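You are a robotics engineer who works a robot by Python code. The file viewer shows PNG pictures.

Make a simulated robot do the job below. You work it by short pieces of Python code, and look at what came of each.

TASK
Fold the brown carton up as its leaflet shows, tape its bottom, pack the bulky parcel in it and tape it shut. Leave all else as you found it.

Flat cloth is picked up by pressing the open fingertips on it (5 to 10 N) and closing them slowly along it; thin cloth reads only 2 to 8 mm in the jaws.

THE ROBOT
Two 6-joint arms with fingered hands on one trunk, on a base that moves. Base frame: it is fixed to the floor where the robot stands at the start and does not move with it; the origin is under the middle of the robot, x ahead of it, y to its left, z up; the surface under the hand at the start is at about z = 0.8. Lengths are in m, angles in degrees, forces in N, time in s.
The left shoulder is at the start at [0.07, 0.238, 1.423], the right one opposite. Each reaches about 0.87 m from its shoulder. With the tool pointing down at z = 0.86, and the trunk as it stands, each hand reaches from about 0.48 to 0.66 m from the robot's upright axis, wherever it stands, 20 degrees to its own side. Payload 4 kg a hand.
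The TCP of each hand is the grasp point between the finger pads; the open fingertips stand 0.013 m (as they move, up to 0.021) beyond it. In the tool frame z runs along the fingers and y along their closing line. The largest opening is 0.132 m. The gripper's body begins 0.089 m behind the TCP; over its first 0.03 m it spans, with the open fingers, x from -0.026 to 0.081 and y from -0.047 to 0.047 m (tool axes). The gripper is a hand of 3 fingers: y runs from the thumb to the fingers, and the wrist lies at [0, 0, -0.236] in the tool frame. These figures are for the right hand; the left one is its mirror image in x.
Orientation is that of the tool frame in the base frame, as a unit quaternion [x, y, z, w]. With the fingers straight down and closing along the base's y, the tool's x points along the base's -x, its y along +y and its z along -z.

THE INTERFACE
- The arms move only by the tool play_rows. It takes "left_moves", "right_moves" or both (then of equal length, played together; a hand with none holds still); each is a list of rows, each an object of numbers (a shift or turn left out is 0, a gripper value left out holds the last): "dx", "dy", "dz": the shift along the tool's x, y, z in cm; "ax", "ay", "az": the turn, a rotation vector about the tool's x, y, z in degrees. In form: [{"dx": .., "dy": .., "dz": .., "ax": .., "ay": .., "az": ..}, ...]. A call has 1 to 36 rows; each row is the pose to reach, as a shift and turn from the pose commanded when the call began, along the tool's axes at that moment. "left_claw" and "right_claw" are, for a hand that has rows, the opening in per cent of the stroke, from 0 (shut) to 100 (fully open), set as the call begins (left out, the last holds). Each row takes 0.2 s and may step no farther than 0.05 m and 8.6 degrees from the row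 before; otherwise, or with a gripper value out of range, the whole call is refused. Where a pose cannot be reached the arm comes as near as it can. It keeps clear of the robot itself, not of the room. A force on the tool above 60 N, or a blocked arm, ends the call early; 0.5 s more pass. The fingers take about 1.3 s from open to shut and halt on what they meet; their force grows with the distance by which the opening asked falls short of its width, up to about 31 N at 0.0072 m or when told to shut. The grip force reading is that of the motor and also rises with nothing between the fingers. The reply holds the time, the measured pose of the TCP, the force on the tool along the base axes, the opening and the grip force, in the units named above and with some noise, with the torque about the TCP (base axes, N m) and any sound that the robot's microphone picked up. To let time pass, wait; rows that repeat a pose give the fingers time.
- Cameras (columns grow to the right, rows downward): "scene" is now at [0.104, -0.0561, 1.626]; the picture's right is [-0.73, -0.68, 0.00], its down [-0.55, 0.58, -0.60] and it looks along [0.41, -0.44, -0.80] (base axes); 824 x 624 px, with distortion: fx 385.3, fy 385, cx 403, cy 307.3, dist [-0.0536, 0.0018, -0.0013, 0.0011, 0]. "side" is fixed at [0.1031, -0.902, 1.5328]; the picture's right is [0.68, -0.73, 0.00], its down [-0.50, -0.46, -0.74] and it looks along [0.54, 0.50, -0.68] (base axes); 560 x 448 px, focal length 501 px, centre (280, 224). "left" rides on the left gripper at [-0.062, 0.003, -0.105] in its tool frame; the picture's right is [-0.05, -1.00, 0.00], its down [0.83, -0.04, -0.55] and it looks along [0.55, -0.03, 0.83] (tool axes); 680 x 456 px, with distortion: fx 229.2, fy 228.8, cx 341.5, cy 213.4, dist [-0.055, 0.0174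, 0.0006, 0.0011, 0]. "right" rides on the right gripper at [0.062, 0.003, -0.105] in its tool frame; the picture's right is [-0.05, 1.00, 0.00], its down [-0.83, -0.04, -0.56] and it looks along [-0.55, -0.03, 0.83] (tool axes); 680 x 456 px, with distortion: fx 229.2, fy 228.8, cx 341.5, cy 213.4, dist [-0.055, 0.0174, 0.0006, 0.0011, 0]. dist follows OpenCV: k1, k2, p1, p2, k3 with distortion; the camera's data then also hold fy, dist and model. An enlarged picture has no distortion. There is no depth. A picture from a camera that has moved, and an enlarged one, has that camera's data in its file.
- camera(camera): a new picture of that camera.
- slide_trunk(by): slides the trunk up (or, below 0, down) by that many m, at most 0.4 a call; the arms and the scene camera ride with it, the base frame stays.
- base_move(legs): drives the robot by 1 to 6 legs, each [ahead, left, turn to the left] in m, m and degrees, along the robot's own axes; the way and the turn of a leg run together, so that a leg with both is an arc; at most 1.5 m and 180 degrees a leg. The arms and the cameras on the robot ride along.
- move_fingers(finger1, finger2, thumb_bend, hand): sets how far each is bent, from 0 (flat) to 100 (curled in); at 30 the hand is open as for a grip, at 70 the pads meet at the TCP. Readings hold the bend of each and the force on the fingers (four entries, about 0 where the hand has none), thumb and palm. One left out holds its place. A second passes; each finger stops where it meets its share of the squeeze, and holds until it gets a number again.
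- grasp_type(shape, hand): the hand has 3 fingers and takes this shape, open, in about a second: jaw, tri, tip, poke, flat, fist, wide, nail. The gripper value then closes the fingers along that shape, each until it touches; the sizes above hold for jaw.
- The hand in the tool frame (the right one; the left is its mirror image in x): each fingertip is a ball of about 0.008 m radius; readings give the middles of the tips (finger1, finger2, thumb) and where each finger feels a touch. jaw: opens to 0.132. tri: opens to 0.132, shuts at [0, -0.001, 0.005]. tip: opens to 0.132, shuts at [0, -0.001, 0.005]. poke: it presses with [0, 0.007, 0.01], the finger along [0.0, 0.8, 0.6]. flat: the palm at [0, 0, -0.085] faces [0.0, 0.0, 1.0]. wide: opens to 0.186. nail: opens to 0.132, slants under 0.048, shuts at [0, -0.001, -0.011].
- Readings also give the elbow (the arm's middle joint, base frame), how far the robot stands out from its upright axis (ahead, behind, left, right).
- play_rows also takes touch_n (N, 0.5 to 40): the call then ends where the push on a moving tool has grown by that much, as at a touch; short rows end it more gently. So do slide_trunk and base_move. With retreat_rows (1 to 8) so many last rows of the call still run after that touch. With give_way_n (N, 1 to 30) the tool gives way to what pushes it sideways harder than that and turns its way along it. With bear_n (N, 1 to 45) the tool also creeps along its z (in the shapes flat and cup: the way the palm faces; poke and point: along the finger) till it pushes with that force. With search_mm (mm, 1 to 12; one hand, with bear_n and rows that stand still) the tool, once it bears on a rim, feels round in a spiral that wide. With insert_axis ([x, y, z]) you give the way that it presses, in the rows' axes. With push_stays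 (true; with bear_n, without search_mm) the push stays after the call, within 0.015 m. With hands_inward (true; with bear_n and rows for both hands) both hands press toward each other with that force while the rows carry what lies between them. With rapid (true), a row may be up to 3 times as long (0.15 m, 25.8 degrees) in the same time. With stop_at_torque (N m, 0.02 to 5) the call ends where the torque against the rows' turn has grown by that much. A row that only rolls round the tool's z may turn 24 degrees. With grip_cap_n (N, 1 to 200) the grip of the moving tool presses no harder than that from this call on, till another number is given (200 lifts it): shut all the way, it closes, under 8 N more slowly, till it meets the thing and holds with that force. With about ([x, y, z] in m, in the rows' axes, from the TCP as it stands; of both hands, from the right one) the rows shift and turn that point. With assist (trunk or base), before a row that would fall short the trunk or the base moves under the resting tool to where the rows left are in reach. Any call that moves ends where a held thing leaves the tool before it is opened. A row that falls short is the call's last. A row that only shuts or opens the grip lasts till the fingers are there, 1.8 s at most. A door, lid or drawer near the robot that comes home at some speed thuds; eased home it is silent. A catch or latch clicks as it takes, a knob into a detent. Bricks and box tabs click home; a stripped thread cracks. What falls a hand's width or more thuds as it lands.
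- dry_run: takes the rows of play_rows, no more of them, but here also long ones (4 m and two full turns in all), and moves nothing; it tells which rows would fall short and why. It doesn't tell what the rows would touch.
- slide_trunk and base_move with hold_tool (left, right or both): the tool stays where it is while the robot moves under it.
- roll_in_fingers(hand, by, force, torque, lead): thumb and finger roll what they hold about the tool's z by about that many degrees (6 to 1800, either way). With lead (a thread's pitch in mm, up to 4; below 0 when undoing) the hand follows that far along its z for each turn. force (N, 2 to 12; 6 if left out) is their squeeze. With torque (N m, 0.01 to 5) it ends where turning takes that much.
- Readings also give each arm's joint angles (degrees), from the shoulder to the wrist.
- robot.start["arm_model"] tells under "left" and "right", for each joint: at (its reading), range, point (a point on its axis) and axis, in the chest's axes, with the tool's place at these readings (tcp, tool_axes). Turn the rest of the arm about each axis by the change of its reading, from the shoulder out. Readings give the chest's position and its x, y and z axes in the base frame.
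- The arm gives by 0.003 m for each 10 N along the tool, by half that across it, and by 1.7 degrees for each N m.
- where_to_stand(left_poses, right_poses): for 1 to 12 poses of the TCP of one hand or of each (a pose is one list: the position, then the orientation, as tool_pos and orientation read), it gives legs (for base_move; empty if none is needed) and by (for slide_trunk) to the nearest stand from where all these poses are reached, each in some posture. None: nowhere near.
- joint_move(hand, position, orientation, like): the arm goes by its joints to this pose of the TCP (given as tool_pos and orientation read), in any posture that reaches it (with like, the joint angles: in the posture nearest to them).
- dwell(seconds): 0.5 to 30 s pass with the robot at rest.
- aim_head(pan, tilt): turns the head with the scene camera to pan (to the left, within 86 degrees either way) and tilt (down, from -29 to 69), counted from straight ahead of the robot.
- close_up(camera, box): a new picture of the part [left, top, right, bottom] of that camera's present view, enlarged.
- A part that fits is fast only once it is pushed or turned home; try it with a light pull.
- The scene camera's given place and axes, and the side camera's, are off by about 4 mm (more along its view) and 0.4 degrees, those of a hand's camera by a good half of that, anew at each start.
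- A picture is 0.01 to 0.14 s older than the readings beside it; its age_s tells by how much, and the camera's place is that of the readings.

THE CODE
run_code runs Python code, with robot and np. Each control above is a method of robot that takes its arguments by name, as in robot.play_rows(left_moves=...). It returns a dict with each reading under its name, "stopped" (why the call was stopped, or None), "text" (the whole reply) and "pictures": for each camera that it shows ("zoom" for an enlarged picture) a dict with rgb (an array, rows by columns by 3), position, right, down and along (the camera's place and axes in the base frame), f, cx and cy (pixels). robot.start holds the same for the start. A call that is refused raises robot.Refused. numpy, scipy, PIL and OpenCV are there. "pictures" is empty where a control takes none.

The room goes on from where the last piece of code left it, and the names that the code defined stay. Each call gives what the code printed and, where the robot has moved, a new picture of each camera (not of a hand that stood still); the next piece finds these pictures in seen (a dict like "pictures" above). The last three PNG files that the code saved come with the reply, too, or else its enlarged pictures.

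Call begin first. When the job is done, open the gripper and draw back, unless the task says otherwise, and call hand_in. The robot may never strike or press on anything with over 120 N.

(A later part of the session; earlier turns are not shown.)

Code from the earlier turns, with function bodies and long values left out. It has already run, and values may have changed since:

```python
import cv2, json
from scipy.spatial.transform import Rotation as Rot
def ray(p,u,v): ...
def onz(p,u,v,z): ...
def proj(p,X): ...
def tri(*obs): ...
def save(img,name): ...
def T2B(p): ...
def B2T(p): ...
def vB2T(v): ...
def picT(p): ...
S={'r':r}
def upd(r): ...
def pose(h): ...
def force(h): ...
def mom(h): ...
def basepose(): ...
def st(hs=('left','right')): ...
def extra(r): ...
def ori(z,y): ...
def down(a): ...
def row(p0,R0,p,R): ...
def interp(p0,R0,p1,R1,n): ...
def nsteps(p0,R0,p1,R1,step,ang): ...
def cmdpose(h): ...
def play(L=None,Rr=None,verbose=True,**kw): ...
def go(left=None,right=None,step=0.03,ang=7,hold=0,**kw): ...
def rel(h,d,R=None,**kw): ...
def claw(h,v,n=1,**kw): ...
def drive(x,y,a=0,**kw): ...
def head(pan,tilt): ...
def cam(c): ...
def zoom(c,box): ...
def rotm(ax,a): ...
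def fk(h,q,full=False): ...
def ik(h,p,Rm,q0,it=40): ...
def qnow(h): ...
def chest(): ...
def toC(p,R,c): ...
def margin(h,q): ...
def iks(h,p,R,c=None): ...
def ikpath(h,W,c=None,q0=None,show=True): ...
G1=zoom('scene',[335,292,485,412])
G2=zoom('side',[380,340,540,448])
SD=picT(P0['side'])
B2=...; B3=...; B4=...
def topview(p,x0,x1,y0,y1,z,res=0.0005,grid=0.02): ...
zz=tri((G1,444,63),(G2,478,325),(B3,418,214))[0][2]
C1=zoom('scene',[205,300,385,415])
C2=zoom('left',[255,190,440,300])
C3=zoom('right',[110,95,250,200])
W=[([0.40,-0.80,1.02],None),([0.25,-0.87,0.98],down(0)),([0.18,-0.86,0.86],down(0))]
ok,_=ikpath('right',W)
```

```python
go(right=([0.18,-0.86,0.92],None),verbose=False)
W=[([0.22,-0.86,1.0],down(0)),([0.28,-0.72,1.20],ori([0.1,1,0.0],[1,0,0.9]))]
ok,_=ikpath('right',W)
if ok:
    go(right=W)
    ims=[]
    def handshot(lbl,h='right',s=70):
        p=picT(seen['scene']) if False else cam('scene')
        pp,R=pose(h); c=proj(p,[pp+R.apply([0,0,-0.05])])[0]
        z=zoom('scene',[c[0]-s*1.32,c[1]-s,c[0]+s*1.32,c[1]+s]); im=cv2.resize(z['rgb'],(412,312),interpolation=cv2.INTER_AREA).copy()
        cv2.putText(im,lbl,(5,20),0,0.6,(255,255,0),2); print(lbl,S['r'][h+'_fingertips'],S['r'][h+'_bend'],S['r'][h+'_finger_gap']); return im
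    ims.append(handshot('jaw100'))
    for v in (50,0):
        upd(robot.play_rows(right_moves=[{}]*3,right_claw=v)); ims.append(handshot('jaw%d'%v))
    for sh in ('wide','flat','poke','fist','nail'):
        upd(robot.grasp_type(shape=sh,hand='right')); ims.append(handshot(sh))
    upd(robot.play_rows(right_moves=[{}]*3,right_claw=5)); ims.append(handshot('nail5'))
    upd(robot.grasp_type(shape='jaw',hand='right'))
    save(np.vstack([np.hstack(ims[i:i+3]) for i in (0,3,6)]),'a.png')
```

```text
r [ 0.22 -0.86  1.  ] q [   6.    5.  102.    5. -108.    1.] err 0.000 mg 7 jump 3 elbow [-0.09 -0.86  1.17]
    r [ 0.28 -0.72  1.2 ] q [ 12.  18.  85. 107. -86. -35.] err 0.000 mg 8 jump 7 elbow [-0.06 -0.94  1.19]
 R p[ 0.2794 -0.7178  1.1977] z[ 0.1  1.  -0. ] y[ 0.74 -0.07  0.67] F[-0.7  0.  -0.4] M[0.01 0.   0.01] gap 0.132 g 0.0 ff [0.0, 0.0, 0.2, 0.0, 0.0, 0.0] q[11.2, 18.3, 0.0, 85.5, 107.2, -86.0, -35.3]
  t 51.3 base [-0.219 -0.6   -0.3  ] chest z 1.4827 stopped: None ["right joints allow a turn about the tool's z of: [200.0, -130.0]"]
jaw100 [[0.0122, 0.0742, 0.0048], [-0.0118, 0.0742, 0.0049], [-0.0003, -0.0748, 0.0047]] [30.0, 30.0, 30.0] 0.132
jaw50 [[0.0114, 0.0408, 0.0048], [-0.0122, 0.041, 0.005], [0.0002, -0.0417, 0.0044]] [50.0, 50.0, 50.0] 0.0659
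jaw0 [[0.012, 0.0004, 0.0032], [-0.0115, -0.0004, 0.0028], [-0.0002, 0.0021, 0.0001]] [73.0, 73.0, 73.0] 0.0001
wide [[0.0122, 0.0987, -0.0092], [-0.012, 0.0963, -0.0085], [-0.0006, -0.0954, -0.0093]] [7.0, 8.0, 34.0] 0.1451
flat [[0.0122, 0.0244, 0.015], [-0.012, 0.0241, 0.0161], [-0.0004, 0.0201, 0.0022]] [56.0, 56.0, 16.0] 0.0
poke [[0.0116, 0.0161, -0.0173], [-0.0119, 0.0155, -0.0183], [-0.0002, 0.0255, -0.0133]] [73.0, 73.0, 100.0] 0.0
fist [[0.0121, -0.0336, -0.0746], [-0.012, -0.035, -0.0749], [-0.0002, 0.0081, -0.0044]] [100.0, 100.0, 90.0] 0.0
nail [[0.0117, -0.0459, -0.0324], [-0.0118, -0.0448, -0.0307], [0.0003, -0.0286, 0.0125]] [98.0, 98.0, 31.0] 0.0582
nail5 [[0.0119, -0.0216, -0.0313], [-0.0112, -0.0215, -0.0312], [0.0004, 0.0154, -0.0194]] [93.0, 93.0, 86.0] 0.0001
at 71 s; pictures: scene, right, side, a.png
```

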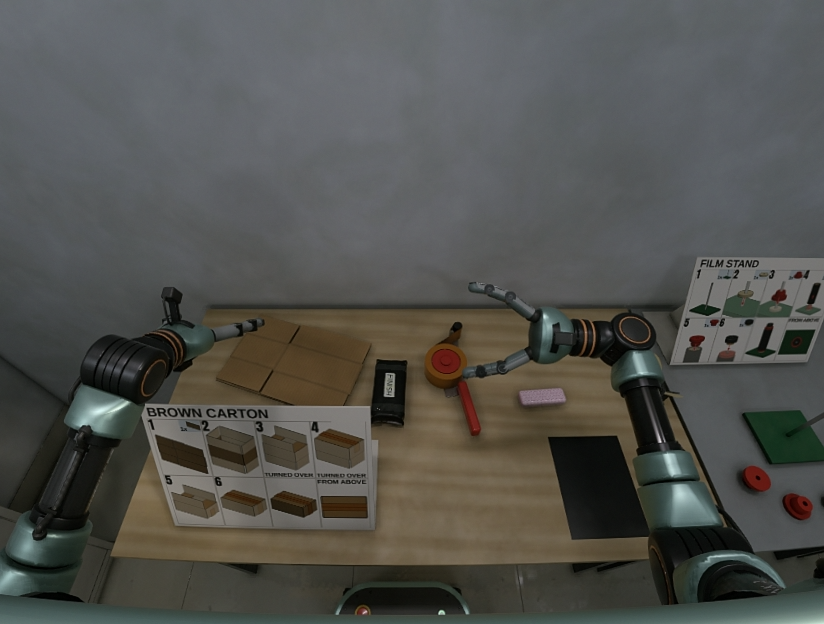

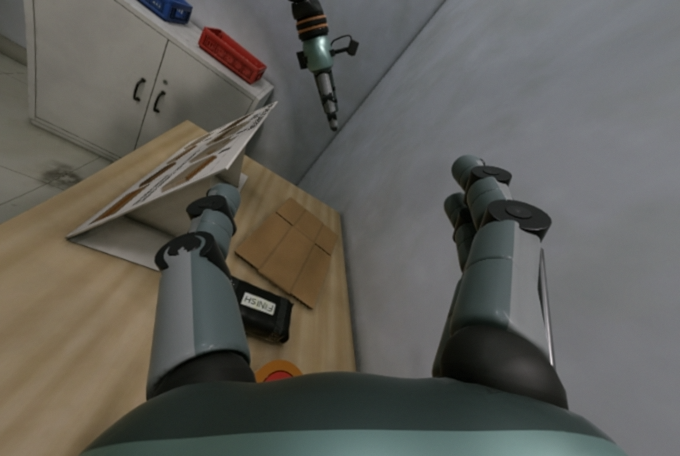

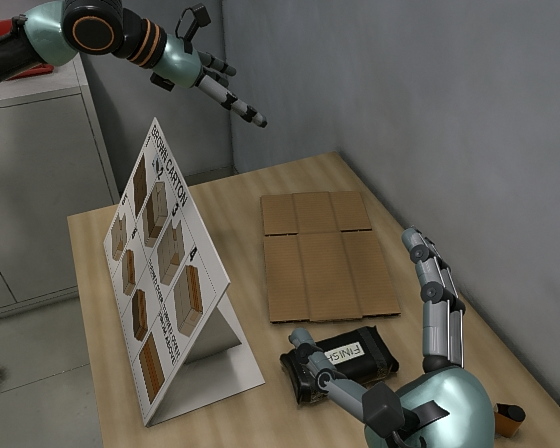

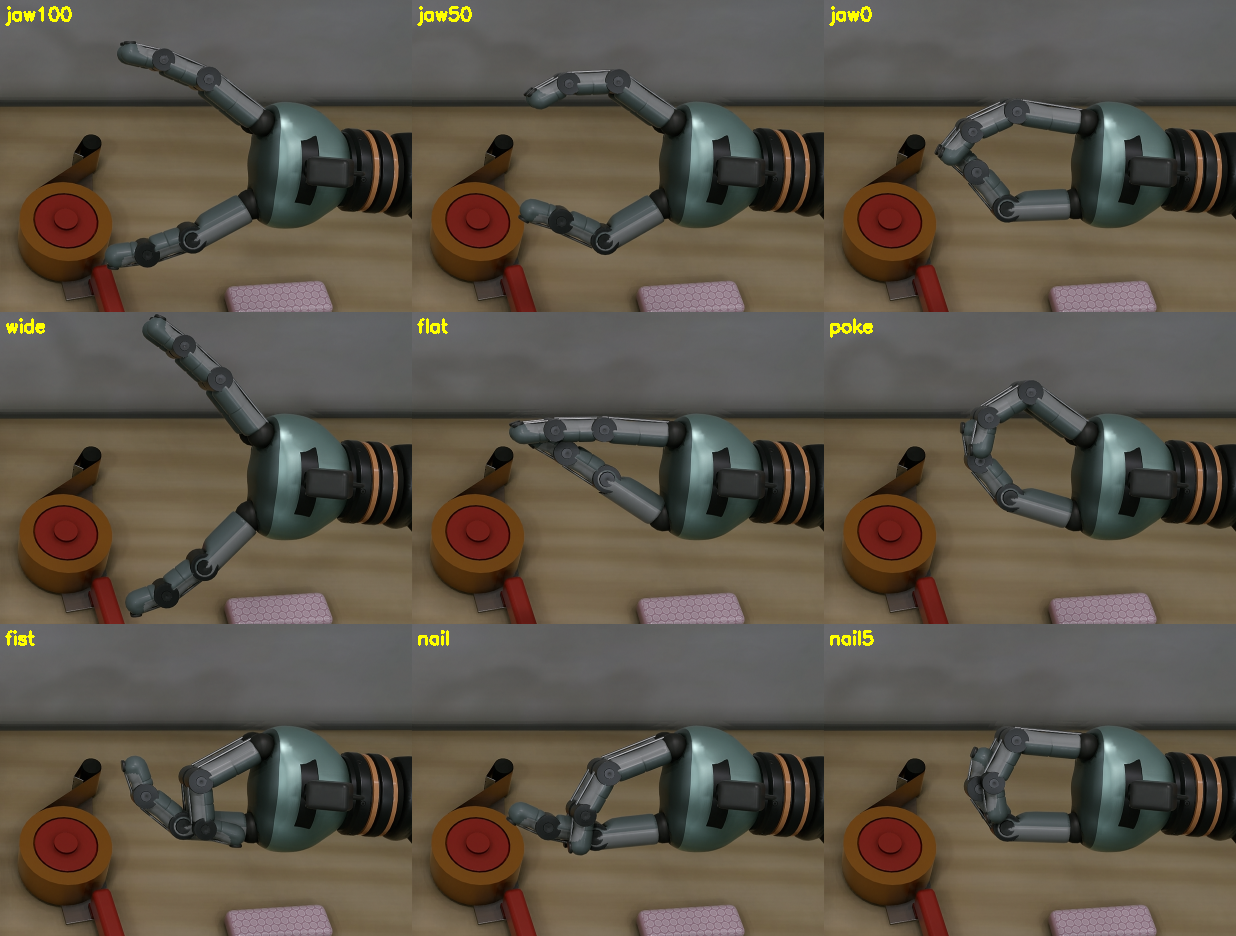

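```python
def shape(h,sh,wait=1.0):
    upd(robot.grasp_type(shape=sh,hand=h))
    if wait: upd(robot.dwell(seconds=wait))
def dwell(s=0.5): return upd(robot.dwell(seconds=s))
ims=[]
dwell(1); print(S['r']['right_fingertips'])
for sh in ('wide','flat','poke'):
    shape('right',sh,1.5); ims.append(handshot(sh)); shape('right','jaw',1.0)
shape('right','nail',1.0); upd(robot.play_rows(right_moves=[{}]*8,right_claw=20)); ims.append(handshot('nail20'))
shape('right','jaw',1.0); upd(robot.play_rows(right_moves=[{}]*8,right_claw=8)); ims.append(handshot('jaw8'))
upd(robot.play_rows(right_moves=[{}]*8,right_claw=25)); ims.append(handshot('jaw25'))
shape('right','jaw',1.0)
upd(robot.move_fingers(finger1=0,finger2=0,thumb_bend=0,hand='right')); dwell(1); ims.append(handshot('b0'))
upd(robot.move_fingers(finger1=50,finger2=100,thumb_bend=15,hand='right')); dwell(1.5); ims.append(handshot('50,100,15'))
upd(robot.move_fingers(finger1=80,finger2=70,thumb_bend=40,hand='right')); dwell(1); ims.append(handshot('80,70,40'))
shape('right','jaw',1.0)
save(np.vstack([np.hstack(ims[i:i+3]) for i in (0,3,6)]),'a.png')
```

```text
[[0.0122, 0.0736, 0.0047], [-0.0119, 0.0733, 0.0049], [-0.0005, -0.0751, 0.0045]]
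wide [[0.0115, 0.0995, -0.0108], [-0.0123, 0.0998, -0.0114], [-0.0002, -0.1027, -0.0162]] [5.0, 5.0, 0.0] 0.184
flat [[0.0123, 0.0263, 0.0177], [-0.0123, 0.0241, 0.0159], [-0.0001, 0.0237, 0.0011]] [54.0, 56.0, 16.0] 0.0001
poke [[0.0122, 0.016, -0.0206], [-0.012, 0.0161, -0.0199], [-0.0002, 0.0284, -0.0161]] [73.0, 73.0, 100.0] 0.0001
nail20 [[0.0119, 0.0209, -0.0113], [-0.012, 0.0209, -0.011], [-0.0005, -0.0233, -0.012]] [67.0, 67.0, 51.0] 0.0271
jaw8 [[0.012, 0.0132, 0.0049], [-0.0118, 0.0137, 0.0056], [-0.0001, -0.0134, 0.0044]] [67.0, 67.0, 67.0] 0.0104
jaw25 [[0.012, 0.0251, 0.005], [-0.0125, 0.0247, 0.0051], [0.0, -0.026, 0.0035]] [60.0, 60.0, 60.0] 0.0336
b0 [[0.0121, 0.1036, -0.0127], [-0.0118, 0.104, -0.0128], [-0.0004, -0.0956, -0.0085]] [0.0, 0.0, 0.0] 0.1851
50,100,15 [[0.0114, 0.0472, 0.0067], [-0.0123, -0.0204, -0.0223], [-0.0001, -0.0924, -0.0053]] [46.0, 89.0, 21.0] 0.1244
80,70,40 [[0.0119, -0.0083, -0.009], [-0.0117, 0.008, 0.0047], [-0.0001, -0.059, 0.0039]] [80.0, 70.0, 42.0] 0.0384
at 111 s; pictures: scene, side, a.png
```

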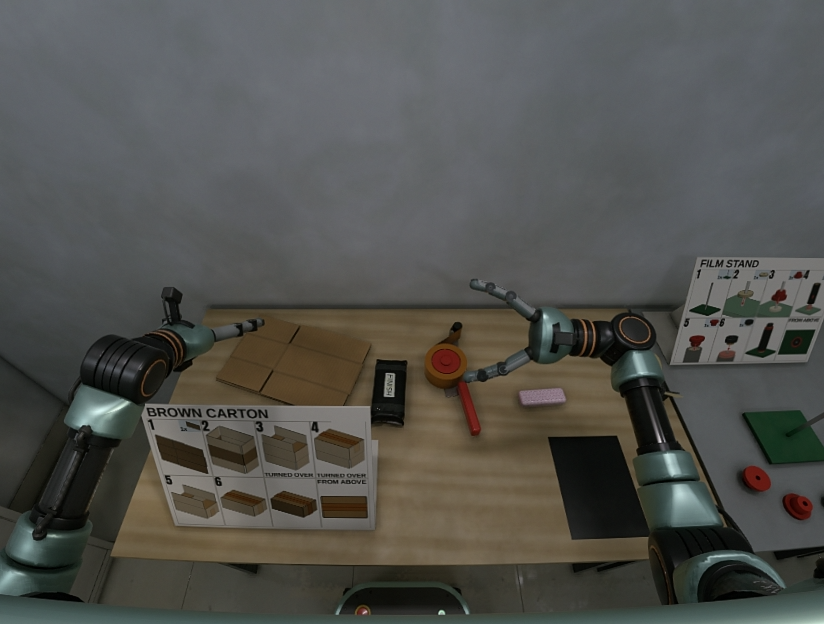

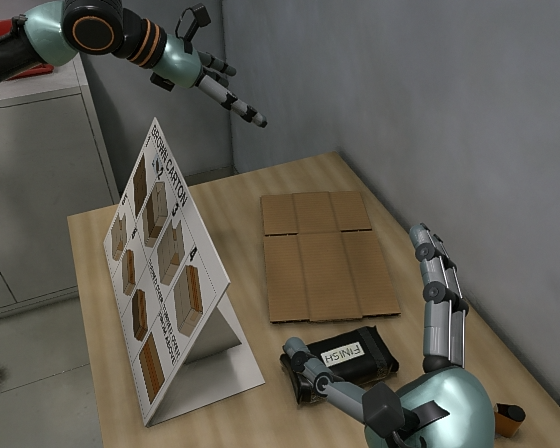

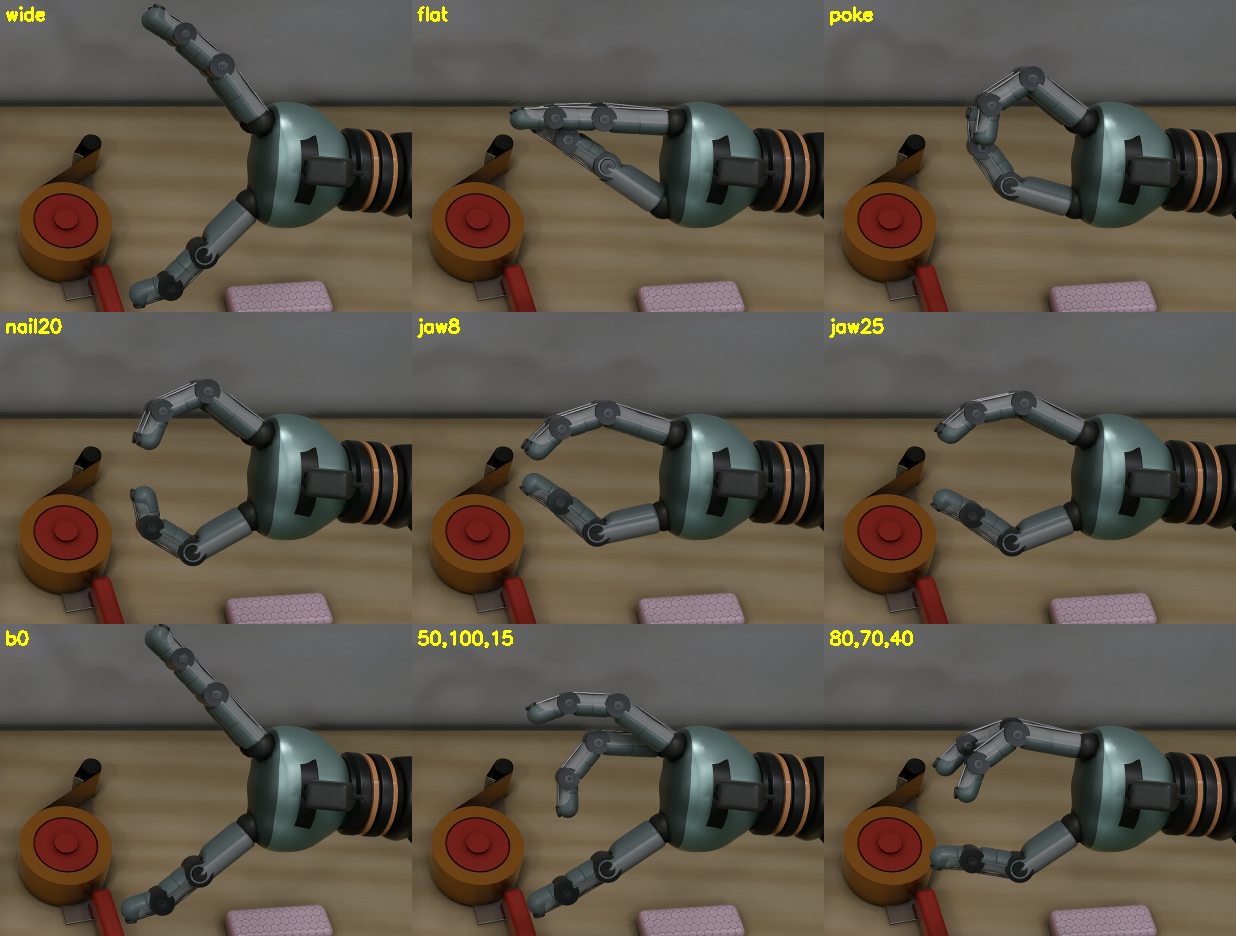

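```python
c=chest()
W=[(c[:3]+[0.45,-0.40,-0.30],ori([1,0.5,-0.6],[0,0,1]))]
ok,_=ikpath('right',W)
if ok: go(right=W)
drive(-0.36,-0.15,0)
head(12,52)
D1=cam('scene')
```

```text
r [ 0.234 -0.998  1.183] q [ -37.   82.  100.  164.  -24. -124.] err 0.297 mg 0 jump 30 elbow [-0.16 -1.15  1.43]
 L p[0.1845 0.1825 1.1517] z[ 0.78  0.01 -0.62] y[-0.01  1.   -0.  ] F[-0.3  0.3  0.4] M[-0.01  0.03  0.01] gap 0.1317 g 0.0 ff [0.0, 0.0, 0.0, 0.0, 0.1, 0.0] q[-6.1, 31.6, 0.0, 122.7, 18.3, -62.4, 108.9]
 R p[ 0.1358 -0.2684  1.1985] z[ 0.09  1.   -0.  ] y[ 0.74 -0.06  0.67] F[-0.7  0.3 -0.5] M[-0.01 -0.    0.01] gap 0.1316 g 0.1 ff [0.0, 0.1, 0.0, 0.1, 0.0, 0.0] q[11.1, 18.2, 0.0, 85.4, 107.4, -85.9, -35.3]
  t 113.9 base [-0.361 -0.15   0.5  ] chest z 1.4827 stopped: None []
at 115 s; pictures: scene, right, left, side
```

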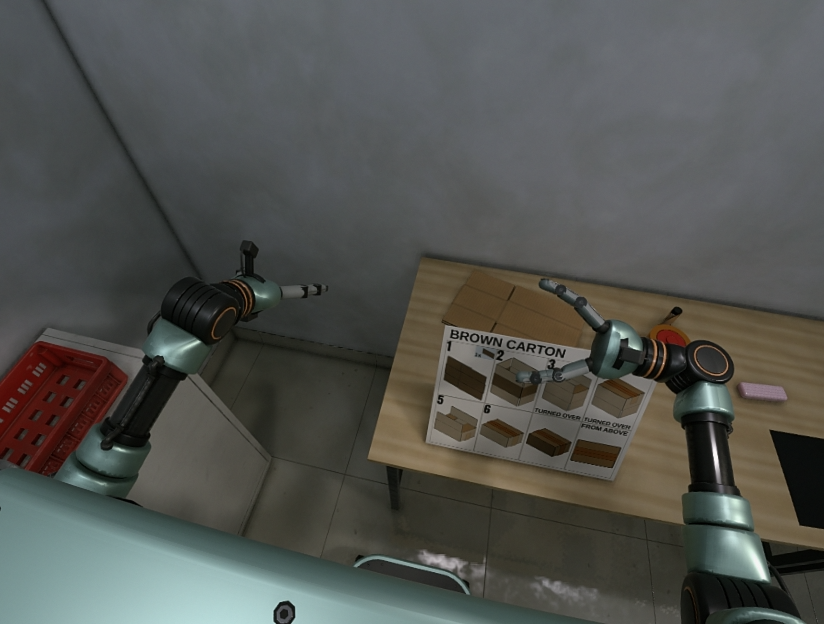

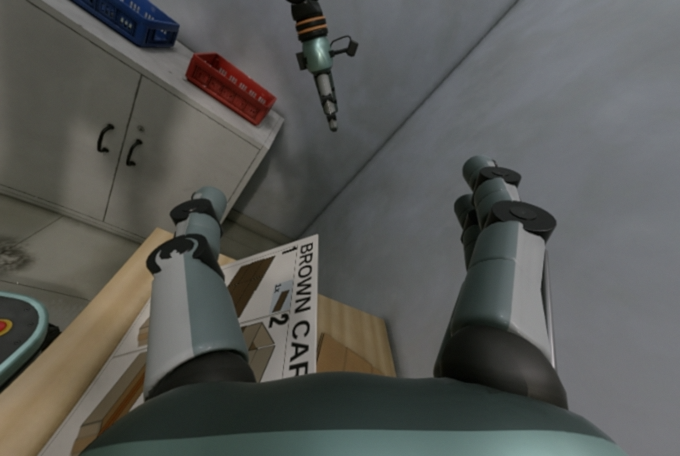

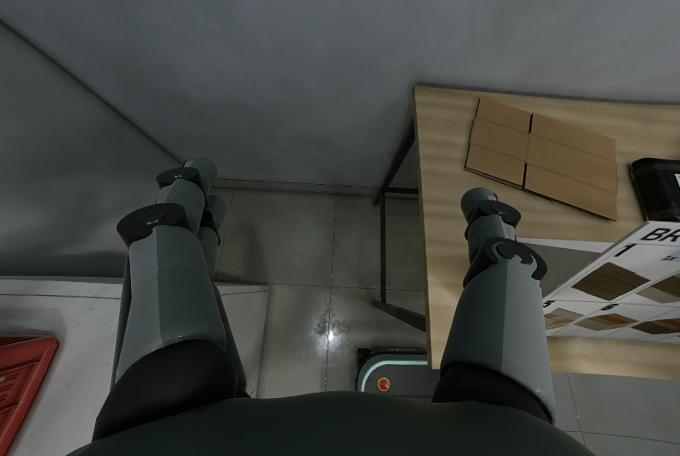

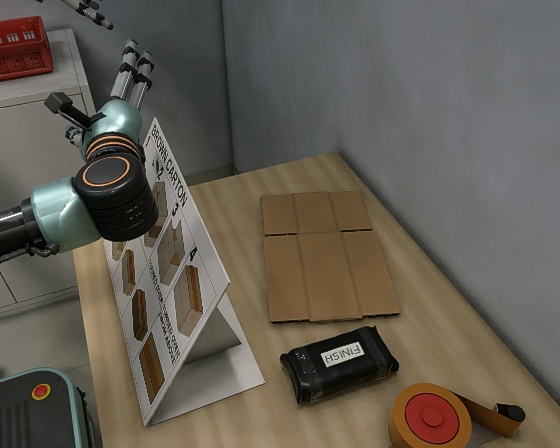

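```python
DL=picT(seen['left']); DR=picT(seen['right'])
print('cab floor corner',onz(D1,271,458,0.0), onz(DL,269,286,0.0))
print('cab top back corner',tri((D1,47,327),(SD,72,29)))
print('table foot',onz(D1,395,508,0.02),onz(DL,372,301,0.02))
print('table corners',onz(D1,368,459,0.8),onz(D1,422,257,0.8),onz(DL,415,87,0.8),onz(DL,431,368,0.8))
print('base front',onz(D1,420,562,0.30),onz(D1,356,565,0.30),onz(D1,468,590,0.30), tri((D1,420,562),(DL,425,355)))
print('wall',onz(D1,390,368,0.0),onz(D1,235,338,0.0))
# candidate stand
for c in ([-0.18,-0.22,1.40,0],[-0.15,-0.25,1.30,0],[-0.15,-0.2,1.2,0],[-0.15,-0.2,1.1,0]):
    print(c)
    for p,R in [([0.46,-0.22,0.82],ori([0,-0.3,-1],[0,1,0])),([0.44,0.0,0.82],ori([0,-0.3,-1],[0,1,0])),([0.44,0.0,0.803],ori([0,-1,0],[0,0,1])),([0.44,0.0,0.803],ori([0,-1,0],[0,0,-1])),([0.44,0.1,0.803],ori([0,-1,0],[0,0,1]))]:
        print('  ',p,[(q.round(0).tolist()) for q in iks('left',p,R,c)])
```

```text
cab floor corner [0.1159 0.5268 0.    ] [0.123  0.5149 0.    ]
cab top back corner (array([0.1211, 0.9763, 0.8386]), [0.0018, 0.0018])
table foot [ 0.0399 -0.0401  0.02  ] [ 0.0734 -0.0259  0.02  ]
table corners [-0.0036 -0.0019  0.8   ] [ 0.6514 -0.0011  0.8   ] [ 0.66   -0.0098  0.8   ] [ 0.0032 -0.0027  0.8   ]
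base front [-0.1403 -0.1655  0.3   ] [-0.1911  0.0237  0.3   ] [-0.182  -0.3187  0.3   ] (array([-0.1229, -0.1799,  0.2735]), [0.0207, 0.0207])
wall [0.6569 0.1295 0.    ] [0.6497 0.9711 0.    ]
[-0.18, -0.22, 1.4, 0]
   [0.46, -0.22, 0.82] []
   [0.44, 0.0, 0.82] []
   [0.44, 0.0, 0.803] []
   [0.44, 0.0, 0.803] []
   [0.44, 0.1, 0.803] []
[-0.15, -0.25, 1.3, 0]
   [0.46, -0.22, 0.82] [[43.0, -14.0, 42.0, 6.0, -84.0, 99.0]]
   [0.44, 0.0, 0.82] [[35.0, 9.0, 58.0, 24.0, -94.0, 86.0], [35.0, 9.0, 58.0, -156.0, 94.0, -94.0]]
   [0.44, 0.0, 0.803] []
   [0.44, 0.0, 0.803] []
   [0.44, 0.1, 0.803] []
[-0.15, -0.2, 1.2, 0]
   [0.46, -0.22, 0.82] [[46.0, -21.0, 53.0, 2.0, -97.0, 105.0]]
   [0.44, 0.0, 0.82] [[37.0, 4.0, 73.0, 21.0, -110.0, 95.0], [37.0, 4.0, 74.0, -159.0, 110.0, -85.0]]
   [0.44, 0.0, 0.803] []
   [0.44, 0.0, 0.803] []
   [0.44, 0.1, 0.803] []
[-0.15, -0.2, 1.1, 0]
   [0.46, -0.22, 0.82] [[52.0, -23.0, 61.0, 2.0, -110.0, 108.0]]
   [0.44, 0.0, 0.82] []
   [0.44, 0.0, 0.803] [[46.0, 19.0, 26.0, 99.0, -107.0, -106.0], [46.0, 19.0, 26.0, -81.0, 107.0, 74.0]]
   [0.44, 0.0, 0.803] [[46.0, 19.0, 27.0, 99.0, -107.0, 74.0], [46.0, 19.0, 26.0, -81.0, 107.0, -106.0]]
   [0.44, 0.1, 0.803] []
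at 115 s; pictures: none, as the robot has not moved
```

```python
def fkT(h,q,c=None):
    c=chest() if c is None else np.array(c,float); Rc=Rot.from_euler('z',c[3],degrees=True)
    x,Rm,pts,_=fk(h,q,True); return Rc.apply(x)+c[:3],Rc*Rot.from_matrix(Rm),Rc.apply(pts)+c[:3]
def qseq(h,qs):
    q=qnow(h); seq=[]
    for q1 in qs:
        q1=np.array(q1,float); n=max(2,int(np.ceil(np.abs(q1-q).max()/4)))
        while True:
            s=[fkT(h,q+(q1-q)*i/n)[:2] for i in range(n+1)]
            if all(nsteps(*a,*b,0.035,7)==1 for a,b in zip(s,s[1:])): break
            n+=2
        seq+=s[1:]; q=q1
    return seq
def goq(h,*qs,dry=False):
    seq=qseq(h,qs)
    if dry:
        for p,R in seq[::max(1,len(seq)//8)]+[seq[-1]]: print('    ',p.round(3),R.as_matrix()[:,2].round(2))
        return
    return play(seq,None) if h=='left' else play(None,seq)
PARK={'right':[-15,22,125,60,-35,-35],'left':[-15,22,125,60,-35,35]}
goq('right',PARK['right'],dry=True)
goq('right',PARK['right'])
def best(h,W,c,seeds):
    bestv=None
    for s in seeds:
        q=np.array(s,float); mg=1e9; qs=[]
        for p,R in W:
            q,e=ik(h,*toC(p,R,np.array(c,float)),q,60)
            if e>1e-3: mg=-1; break
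            mg=min(mg,margin(h,q)); qs.append(q)
        if mg>0 and (bestv is None or mg>bestv[0]): bestv=(mg,qs)
    return bestv
a=np.radians(-75); dv=np.array([np.cos(a),np.sin(a),0])
Rg=ori(dv,[0,0,1]); pe=np.array([0.36,0.11,0.803])
Wg=[(pe-0.04*dv,Rg),(pe+0.08*dv,Rg),(pe+0.08*dv+[0,0,0.1],Rg)]
res=[]
for bx in (-0.32,-0.26):
  for by in (-0.1,0.0,0.1):
    for hd in (0,-15,-30):
      for cz in (1.1,1.2,1.3):
        b=best('left',Wg,[bx,by,cz,hd],[[40,15,40,90,-80,-100]])
        if b: res.append((round(b[0]),bx,by,hd,cz,b[1][1].round(0).tolist()))
for x in sorted(res,reverse=True)[:14]: print(x)
```

```text
[ 0.139 -0.264  1.189] [ 0.15  0.99 -0.06]
     [ 0.143 -0.264  1.178] [ 0.21  0.97 -0.12]
     [ 0.146 -0.266  1.17 ] [ 0.27  0.95 -0.17]
     [ 0.15  -0.269  1.163] [ 0.33  0.92 -0.21]
     [ 0.153 -0.273  1.159] [ 0.39  0.89 -0.24]
     [ 0.156 -0.277  1.157] [ 0.45  0.85 -0.27]
     [ 0.159 -0.282  1.157] [ 0.51  0.81 -0.29]
     [ 0.161 -0.288  1.16 ] [ 0.57  0.77 -0.29]
     [ 0.162 -0.294  1.166] [ 0.63  0.72 -0.29]
     [ 0.162 -0.3    1.174] [ 0.68  0.68 -0.28]
     [ 0.161 -0.305  1.185] [ 0.73  0.64 -0.26]
     [ 0.16  -0.31   1.199] [ 0.77  0.59 -0.23]
     [ 0.156 -0.315  1.215] [ 0.81  0.56 -0.18]
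     [ 0.156 -0.315  1.215] [ 0.81  0.56 -0.18]
 R p[ 0.1544 -0.3154  1.215 ] z[ 0.81  0.56 -0.18] y[0.16 0.09 0.98] F[ 0.1 -1.   0.4] M[-0.01 -0.02  0.03] gap 0.1316 g 0.0 ff [0.0, 0.0, 0.0, 0.1, 0.0, 0.0] q[-15.0, 21.7, 0.0, 125.5, 59.8, -35.4, -35.4]
  t 118.1 base [-0.361 -0.15   0.5  ] chest z 1.4839 stopped: None ["right joints allow a turn about the tool's z of: [200.0, -130.0]"]
(37, -0.32, 0.0, -15, 1.1, [30.0, 20.0, 54.0, 108.0, -72.0, -94.0])
(35, -0.26, 0.0, -15, 1.2, [22.0, 17.0, 49.0, 113.0, -73.0, -109.0])
(34, -0.26, 0.0, -15, 1.1, [16.0, 22.0, 74.0, 110.0, -66.0, -88.0])
(32, -0.26, 0.1, -15, 1.1, [20.0, 9.0, 74.0, 96.0, -62.0, -86.0])
(32, -0.32, 0.1, -15, 1.1, [33.0, 9.0, 54.0, 99.0, -65.0, -94.0])
(30, -0.26, 0.1, -15, 1.2, [24.0, 7.0, 48.0, 104.0, -66.0, -108.0])
(27, -0.32, 0.1, -30, 1.2, [21.0, 23.0, 46.0, 123.0, -64.0, -112.0])
(25, -0.26, 0.0, 0, 1.1, [33.0, 2.0, 55.0, 93.0, -76.0, -93.0])
(25, -0.26, -0.1, -15, 1.1, [15.0, 34.0, 68.0, 124.0, -72.0, -94.0])
(23, -0.32, -0.1, -15, 1.1, [32.0, 29.0, 45.0, 116.0, -81.0, -99.0])
(22, -0.26, -0.1, 0, 1.1, [35.0, 13.0, 48.0, 101.0, -84.0, -96.0])
(22, -0.32, 0.0, -30, 1.2, [18.0, 32.0, 42.0, 132.0, -72.0, -115.0])
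(20, -0.26, 0.1, -30, 1.2, [6.0, 24.0, 66.0, 125.0, -56.0, -108.0])
(19, -0.32, 0.1, -30, 1.1, [14.0, 30.0, 72.0, 120.0, -54.0, -92.0])
at 118 s; pictures: scene, right, side
```

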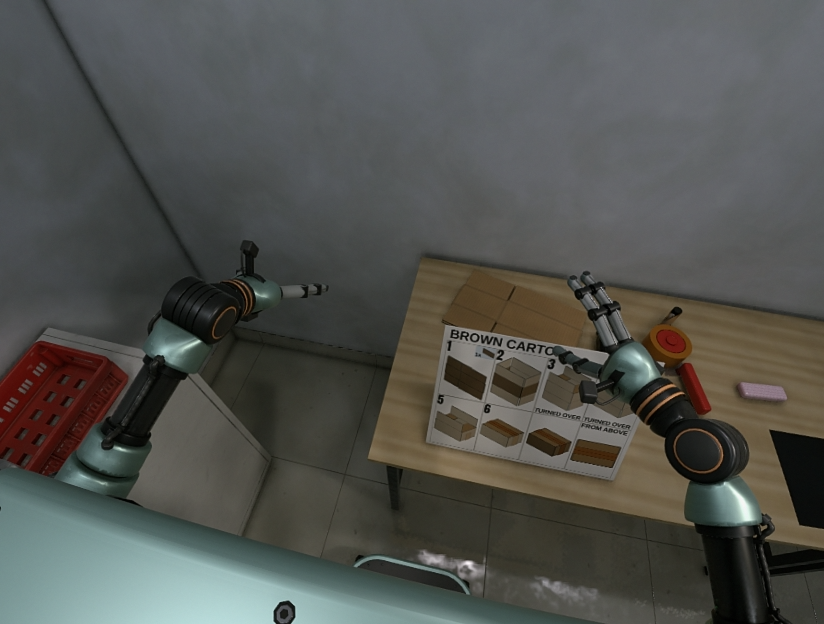

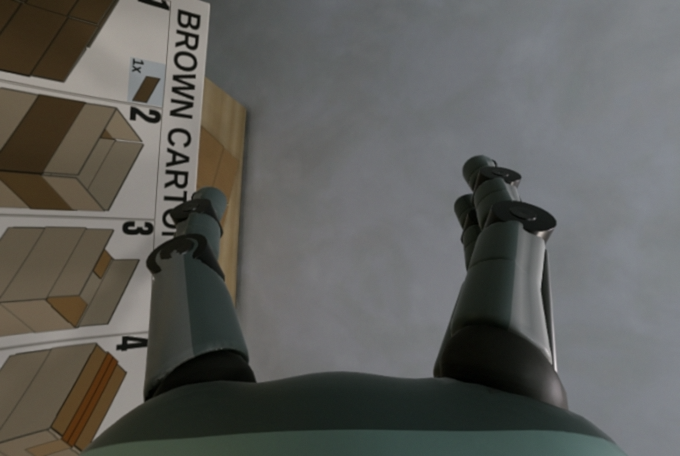

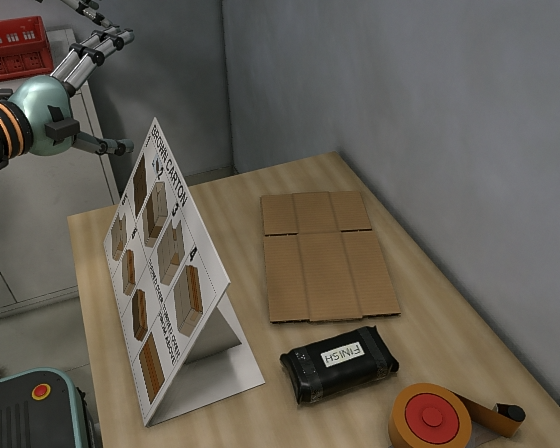

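```python
def boxd(P,lo,hi):
    d=np.maximum(np.maximum(np.array(lo)-P,P-np.array(hi)),0); return np.linalg.norm(d,axis=1)
def leafd(P):
    a=np.array([0.055,0.80]); b=np.array([0.215,1.066]); Q=P[:,[0,2]]
    t=np.clip((Q-a)@(b-a)/((b-a)@(b-a)),0,1); d2=np.linalg.norm(Q-(a+t[:,None]*(b-a)),axis=1)
    a2=np.array([0.255,0.80]); b2=np.array([0.17,0.98]); t=np.clip((Q-a2)@(b2-a2)/((b2-a2)@(b2-a2)),0,1); d2=np.minimum(d2,np.linalg.norm(Q-(a2+t[:,None]*(b2-a2)),axis=1))
    dy=np.maximum(np.maximum(-0.542-P[:,1],P[:,1]+0.118),0); return np.hypot(d2,dy)
OBS={'table':lambda P:boxd(P,[0,-2.3,0.77],[0.66,0,0.8]),'leaflet':leafd,'wall':lambda P:0.66-P[:,0],
     'cab':lambda P:boxd(P,[-1.0,0.515,0],[0.125,1,0.94]),'disp':lambda P:boxd(P,[0.32,-1.31,0.8],[0.48,-1.18,0.91]),
     'film':lambda P:boxd(P,[0.42,-1.8,0.8],[0.66,-1.31,1.08]),'grey':lambda P:boxd(P,[0.05,-1.5,0.8],[0.4,-1.32,0.84]),'grey2':lambda P:boxd(P,[0.05,-2,0.8],[0.4,-1.5,1.0])}
def spheres(h,q,c=None):
    p,R,pts=fkT(h,q,c); out=[]; sh,el,wr=pts[1],pts[2],pts[4]; sg=1 if h=='right' else -1
    for t in np.linspace(0,1,6): out.append((*(sh+(el-sh)*t),0.065))
    for t in np.linspace(0,1,9): out.append((*(pts[3]+(wr-pts[3])*t),0.045))
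    out.append((*wr,0.055))
    for z,r in ((-0.2,0.04),(-0.16,0.04),(-0.12,0.045)): out.append((*(p+R.apply([0,0,z])),r))
    out.append((*(p+R.apply([sg*0.068,0,-0.11])),0.022)); out.append((*(p+R.apply([-sg*0.04,0,-0.14])),0.025))
    return np.array(out)
def clear(h,q,c=None,obs=None):
    s=spheres(h,q,c); d={k:(f(s[:,:3])-s[:,3]).min() for k,f in (obs or OBS).items()}
    k=min(d,key=d.get); return round(float(d[k]),3),k
def check(h,W,c=None,q0=None,show=True,minc=0.01):
    c=chest() if c is None else np.array(c,float); q=qnow(h) if q0 is None else np.array(q0,float); ok=True; out=[]
    cur=fkT(h,q,c)[:2]
    for p,R in W:
        p=cur[0] if p is None else np.array(p,float); R=cur[1] if R is None else R
        worst=0; mg=1e9; jump=0; cl=(9,'')
        for pp,RR in interp(*cur,p,R,nsteps(*cur,p,R,0.02,5)):
            qn,e=ik(h,*toC(pp,RR,c),q); jump=max(jump,np.abs(qn-q).max()); q=qn; worst=max(worst,e); mg=min(mg,margin(h,q)); cl=min(cl,clear(h,q,c))
        if show: print('   ',h[0],p.round(3),'q',q.round(0),'err %.3f mg %.0f jump %.0f'%(worst,mg,jump),'clear',cl)
        ok&=bool(worst<2e-3 and cl[0]>minc); cur=(p,R); out.append(q)
    return ok,out
def safe(left=None,right=None,minc=0.01,**kw):
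    ok=True
    for h,W in (('left',left),('right',right)):
        if W is not None: ok&=check(h,W if isinstance(W,list) else [W],minc=minc)[0]
    if not ok: raise RuntimeError('path check failed')
    return go(left=left,right=right,**kw)
PARK={'right':[3,15,138,10,25,-35],'left':[3,15,138,10,25,35]}
goq('right',PARK['right'])
Rd=ori([0.55,-0.45,-1],[0,-1,0])
print(Rd.as_matrix())
for c in ([-0.24,-0.05,1.22,-15],[-0.24,-0.1,1.22,-10],[-0.24,-0.1,1.28,-15],[-0.24,-0.15,1.25,-10]):
    print(c, clear('right',qnow('right'),c))
    for p in ([0.47,-0.17,0.815],[0.40,-0.04,0.815]):
        for q in iks('left',p,ori([0.55,-0.45,-1],[0.63,0.77,0]),c): print('   ',p,q.round(0),clear('left',q,c))
```

```text
R p[ 0.0342 -0.3684  1.6219] z[0.25 0.17 0.95] y[-0.86  0.5   0.13] F[-0.8  0.5  0. ] M[0.   0.   0.01] gap 0.1316 g 0.0 ff [0.1, 0.0, 0.0, 0.0, 0.0, 0.0] q[3.2, 13.3, 0.0, 138.4, 6.9, 24.3, -32.8]
  t 121.8 base [-0.361 -0.15   0.5  ] chest z 1.4833 stopped: None ["right joints allow a turn about the tool's z of: [200.0, -140.0]"]
[[ 0.8762 -0.1768  0.4483]
 [ 0.     -0.9303 -0.3668]
 [ 0.4819  0.3214 -0.8151]]
[-0.24, -0.05, 1.22, -15] (0.151, 'leaflet')
    [0.47, -0.17, 0.815] [ 37. -13.  61.   1. -65.  70.] (0.057, 'leaflet')
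    [0.4, -0.04, 0.815] [ 16.  -1.  95.  13. -79.  67.] (0.068, 'table')
[-0.24, -0.1, 1.22, -10] (0.126, 'leaflet')
    [0.47, -0.17, 0.815] [ 37. -14.  61.   3. -66.  65.] (0.044, 'leaflet')
    [0.4, -0.04, 0.815] [ 18.  -0.  93.  16. -79.  62.] (0.068, 'table')
    [0.4, -0.04, 0.815] [  18.   -0.   93. -164.   79. -118.] (0.068, 'table')
[-0.24, -0.1, 1.28, -15] (0.182, 'leaflet')
    [0.47, -0.17, 0.815] [ 32.  -7.  59.   7. -59.  66.] (0.047, 'leaflet')
    [0.4, -0.04, 0.815] [ 12.   7.  89.  21. -69.  64.] (0.068, 'table')
    [0.4, -0.04, 0.815] [  12.    7.   89. -159.   69. -116.] (0.068, 'table')
[-0.24, -0.15, 1.25, -10] (0.142, 'leaflet')
    [0.47, -0.17, 0.815] [ 33.  -8.  63.   9. -65.  62.] (0.035, 'leaflet')
    [0.4, -0.04, 0.815] [ 15.   8.  90.  25. -74.  61.] (0.068, 'table')
    [0.4, -0.04, 0.815] [  15.    8.   90. -155.   74. -119.] (0.068, 'table')
at 122 s; pictures: scene, right, side
```

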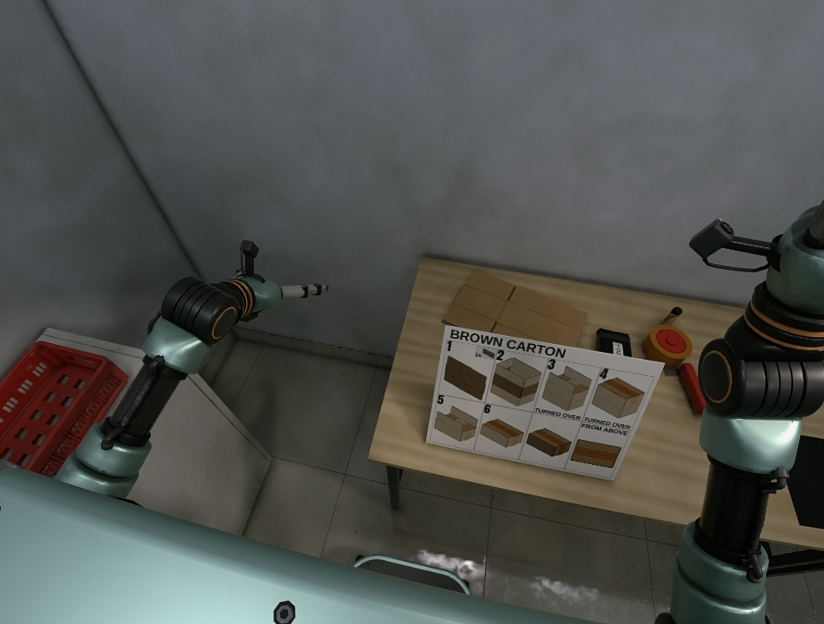

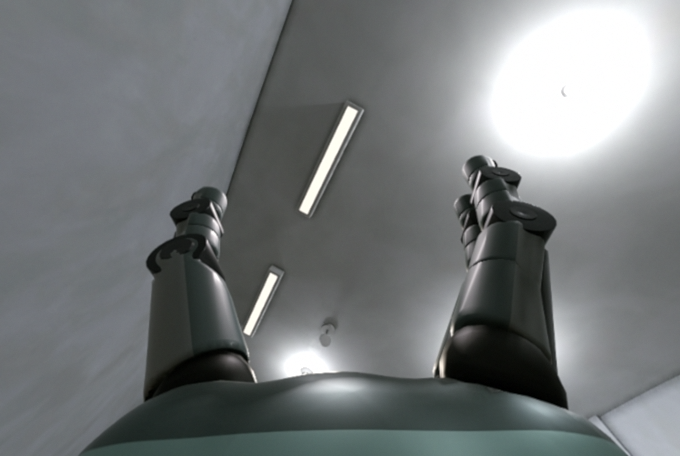

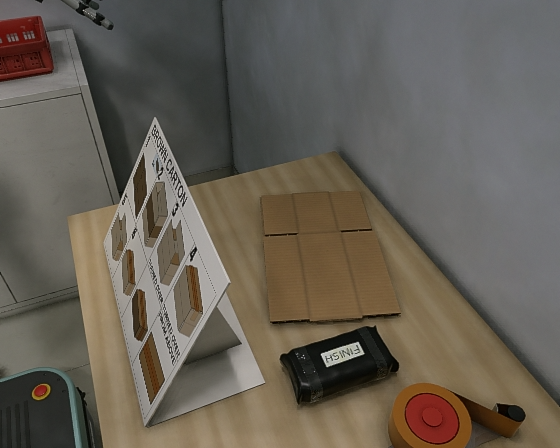

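```python
drive(-0.27,-0.06,-15)
upd(robot.slide_trunk(by=1.26-chest()[2])); st()
head(-10,45)
upd(robot.play_rows(left_moves=[{}]*2,left_claw=50))
Rd=ori([0.60,-0.60,-1],[0.707,0.707,0])
p0=np.array([0.48,-0.215,0.82])
W=[([0.40,0.0,0.93],Rd),(p0+[0,0,0.03],Rd),(p0,Rd),([0.40,-0.04,0.82],Rot.from_euler('z',28,degrees=True)*Rd)]
ok,_=check('left',W)
if ok: go(left=W[:2])
```

```text
L p[0.3432 0.1133 1.1522] z[ 0.76 -0.2  -0.62] y[ 0.26  0.97 -0.  ] F[-0.  -0.4  0.7] M[-0.01  0.04  0.  ] gap 0.1317 g 0.0 ff [0.0, 0.0, 0.0, 0.0, 0.0, 0.0] q[-6.0, 31.5, 0.0, 122.6, 18.3, -62.4, 108.8]
 R p[ 0.0532 -0.3782  1.6211] z[0.28 0.1  0.95] y[-0.7   0.7   0.13] F[-0.5  1.  -0.7] M[0. 0. 0.] gap 0.1316 g 0.0 ff [0.0, 0.0, 0.0, 0.0, 0.0, 0.1] q[3.2, 13.5, 0.0, 138.3, 6.8, 24.5, -32.5]
  t 124.6 base [ -0.273  -0.059 -15.2  ] chest z 1.4831 stopped: None []
 L p[0.3436 0.1139 0.9308] z[ 0.76 -0.2  -0.62] y[ 0.25  0.97 -0.  ] F[ 0.2 -0.   0.2] M[-0.02  0.04 -0.01] gap 0.1317 g 0.0 ff [0.0, 0.1, 0.0, 0.1, 0.0, 0.0] q[-5.9, 31.3, 0.0, 122.5, 18.2, -62.6, 108.7]
 R p[ 0.0523 -0.3773  1.3984] z[0.28 0.1  0.95] y[-0.7   0.7   0.13] F[0.1 0.3 1.2] M[-0.    0.01 -0.01] gap 0.1316 g 0.0 ff [0.0, 0.1, 0.0, 0.0, 0.0, 0.0] q[3.2, 13.5, 0.0, 138.3, 6.9, 24.5, -32.6]
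  t 127.9 base [ -0.273  -0.059 -15.2  ] chest z 1.26 stopped: None []
    l [0.4  0.   0.93] q [ 21.  13.  98.  32. -83.  66.] err 0.000 mg 24 jump 7 clear (0.158, 'cab')
    l [ 0.48  -0.215  0.85 ] q [ 49. -11.  38.  10. -50.  62.] err 0.000 mg 12 jump 9 clear (0.035, 'leaflet')
    l [ 0.48  -0.215  0.82 ] q [ 52. -11.  27.  12. -42.  60.] err 0.000 mg 12 jump 6 clear (0.037, 'leaflet')
    l [ 0.4  -0.04  0.82] q [ 14.  -6.  89.  -5. -63.  88.] err 0.000 mg 12 jump 14 clear (0.044, 'leaflet')
 L p[ 0.4815 -0.2142  0.8504] z[ 0.46 -0.46 -0.76] y[ 0.71  0.71 -0.  ] F[-0.1 -0.3 -0.2] M[-0.    0.03 -0.02] gap 0.0656 g 0.0 ff [0.1, 0.0, 0.0, 0.0, 0.0, 0.1] q[47.4, -11.2, 0.0, 40.5, 10.2, -51.2, 62.1]
  t 135.7 base [ -0.273  -0.059 -15.2  ] chest z 1.2595 stopped: None ["left joints allow a turn about the tool's z of: [230.0, -110.0]"]
at 136 s; pictures: scene, right, left, side
```

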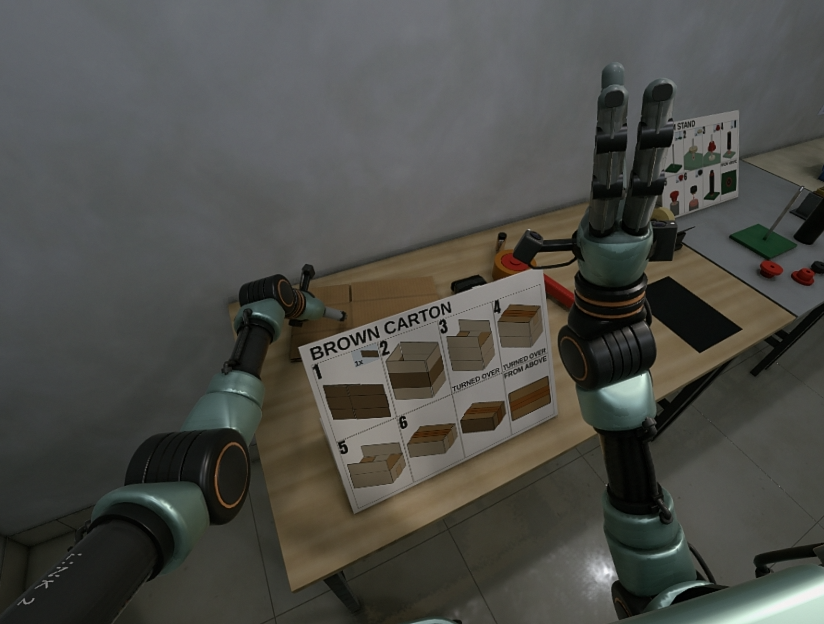

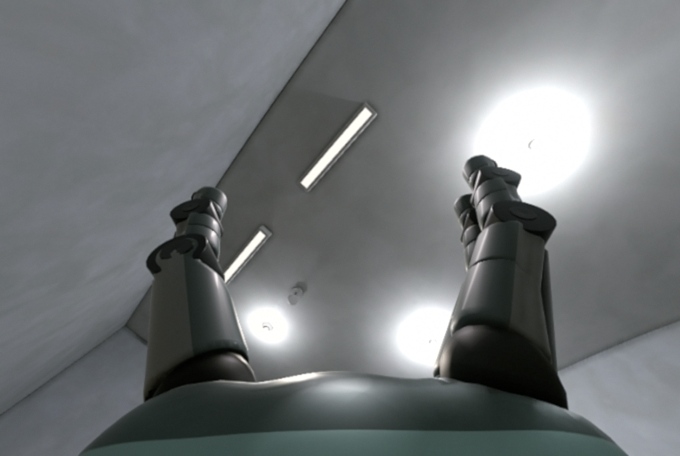

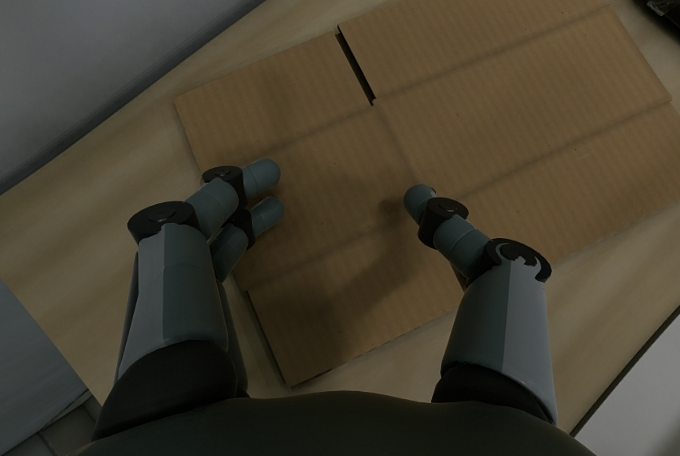

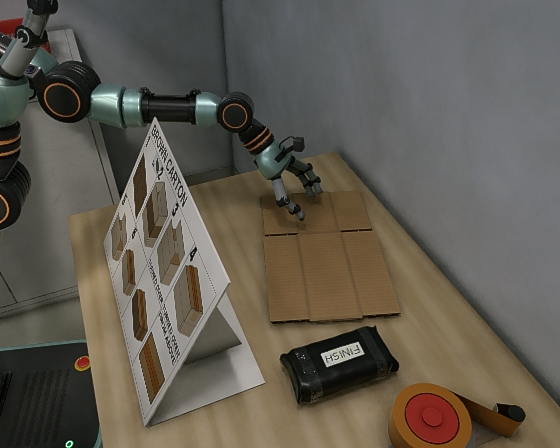

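```python
def tips(h):
    p,R=pose(h); return p+R.apply(np.array(S['r'][h+'_fingertips']))
print(tips('left'))
Rd2=Rot.from_rotvec(np.radians(5.4)*np.array([0.707,-0.707,0]))*Rd
print(Rd2.apply(np.array(S['r']['left_fingertips'])))
go(left=(p0+[0,0,0.015],Rd2))
go(left=(p0+[0,0,-0.012],None),step=0.002,touch_n=4)
print(tips('left'))
```

```text
[[ 0.5193 -0.1941  0.8545]
 [ 0.5068 -0.1809  0.8394]
 [ 0.4544 -0.2461  0.8469]]
[[ 0.0374  0.0197  0.0079]
 [ 0.0259  0.034  -0.0069]
 [-0.0268 -0.0315 -0.0075]]
 L p[ 0.4799 -0.216   0.8343] z[ 0.51 -0.4  -0.76] y[0.7 0.7 0.1] F[-0.2 -0.2  0. ] M[ 0.03 -0.03  0.05] gap 0.0654 g 0.0 ff [0.0, 0.0, 0.0, 0.0, 0.1, 0.0] q[46.0, -12.8, 0.0, 39.7, 3.2, -47.0, 62.7]
  t 136.5 base [ -0.273  -0.059 -15.2  ] chest z 1.2595 stopped: None ["left joints allow a turn about the tool's z of: [230.0, -110.0]"]
 L p[ 0.4795 -0.2171  0.83  ] z[ 0.51 -0.41 -0.76] y[0.71 0.7  0.1 ] F[ 0.9 -0.   0.9] M[-0.03  0.02  0.04] gap 0.0654 g 0.0 ff [0.0, 0.0, 0.0, 0.0, 1.6, 0.0] q[46.2, -12.7, 0.0, 38.4, 3.5, -45.9, 62.6]
  t 138.2 base [ -0.273  -0.059 -15.2  ] chest z 1.2594 stopped: stopped in row 6 (left hand): the force on the tool changed by as much as was asked; the commanded pose now lies on the row's line, as far along as the tool got ['left_touch: [-, -, [0.0053, -0.0471, 0.0129]]', "left joints allow a turn about the tool's z of: [230.0, -110.0]", "stopped in row 6 (left hand): the force on the tool changed by as much as was asked; the commanded pose now lies on the row's line, as far along as the tool got"]
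[[ 0.517  -0.1976  0.838 ]
 [ 0.5055 -0.1832  0.8232]
 [ 0.4527 -0.2485  0.8224]]
at 138 s; pictures: scene, left, side
```

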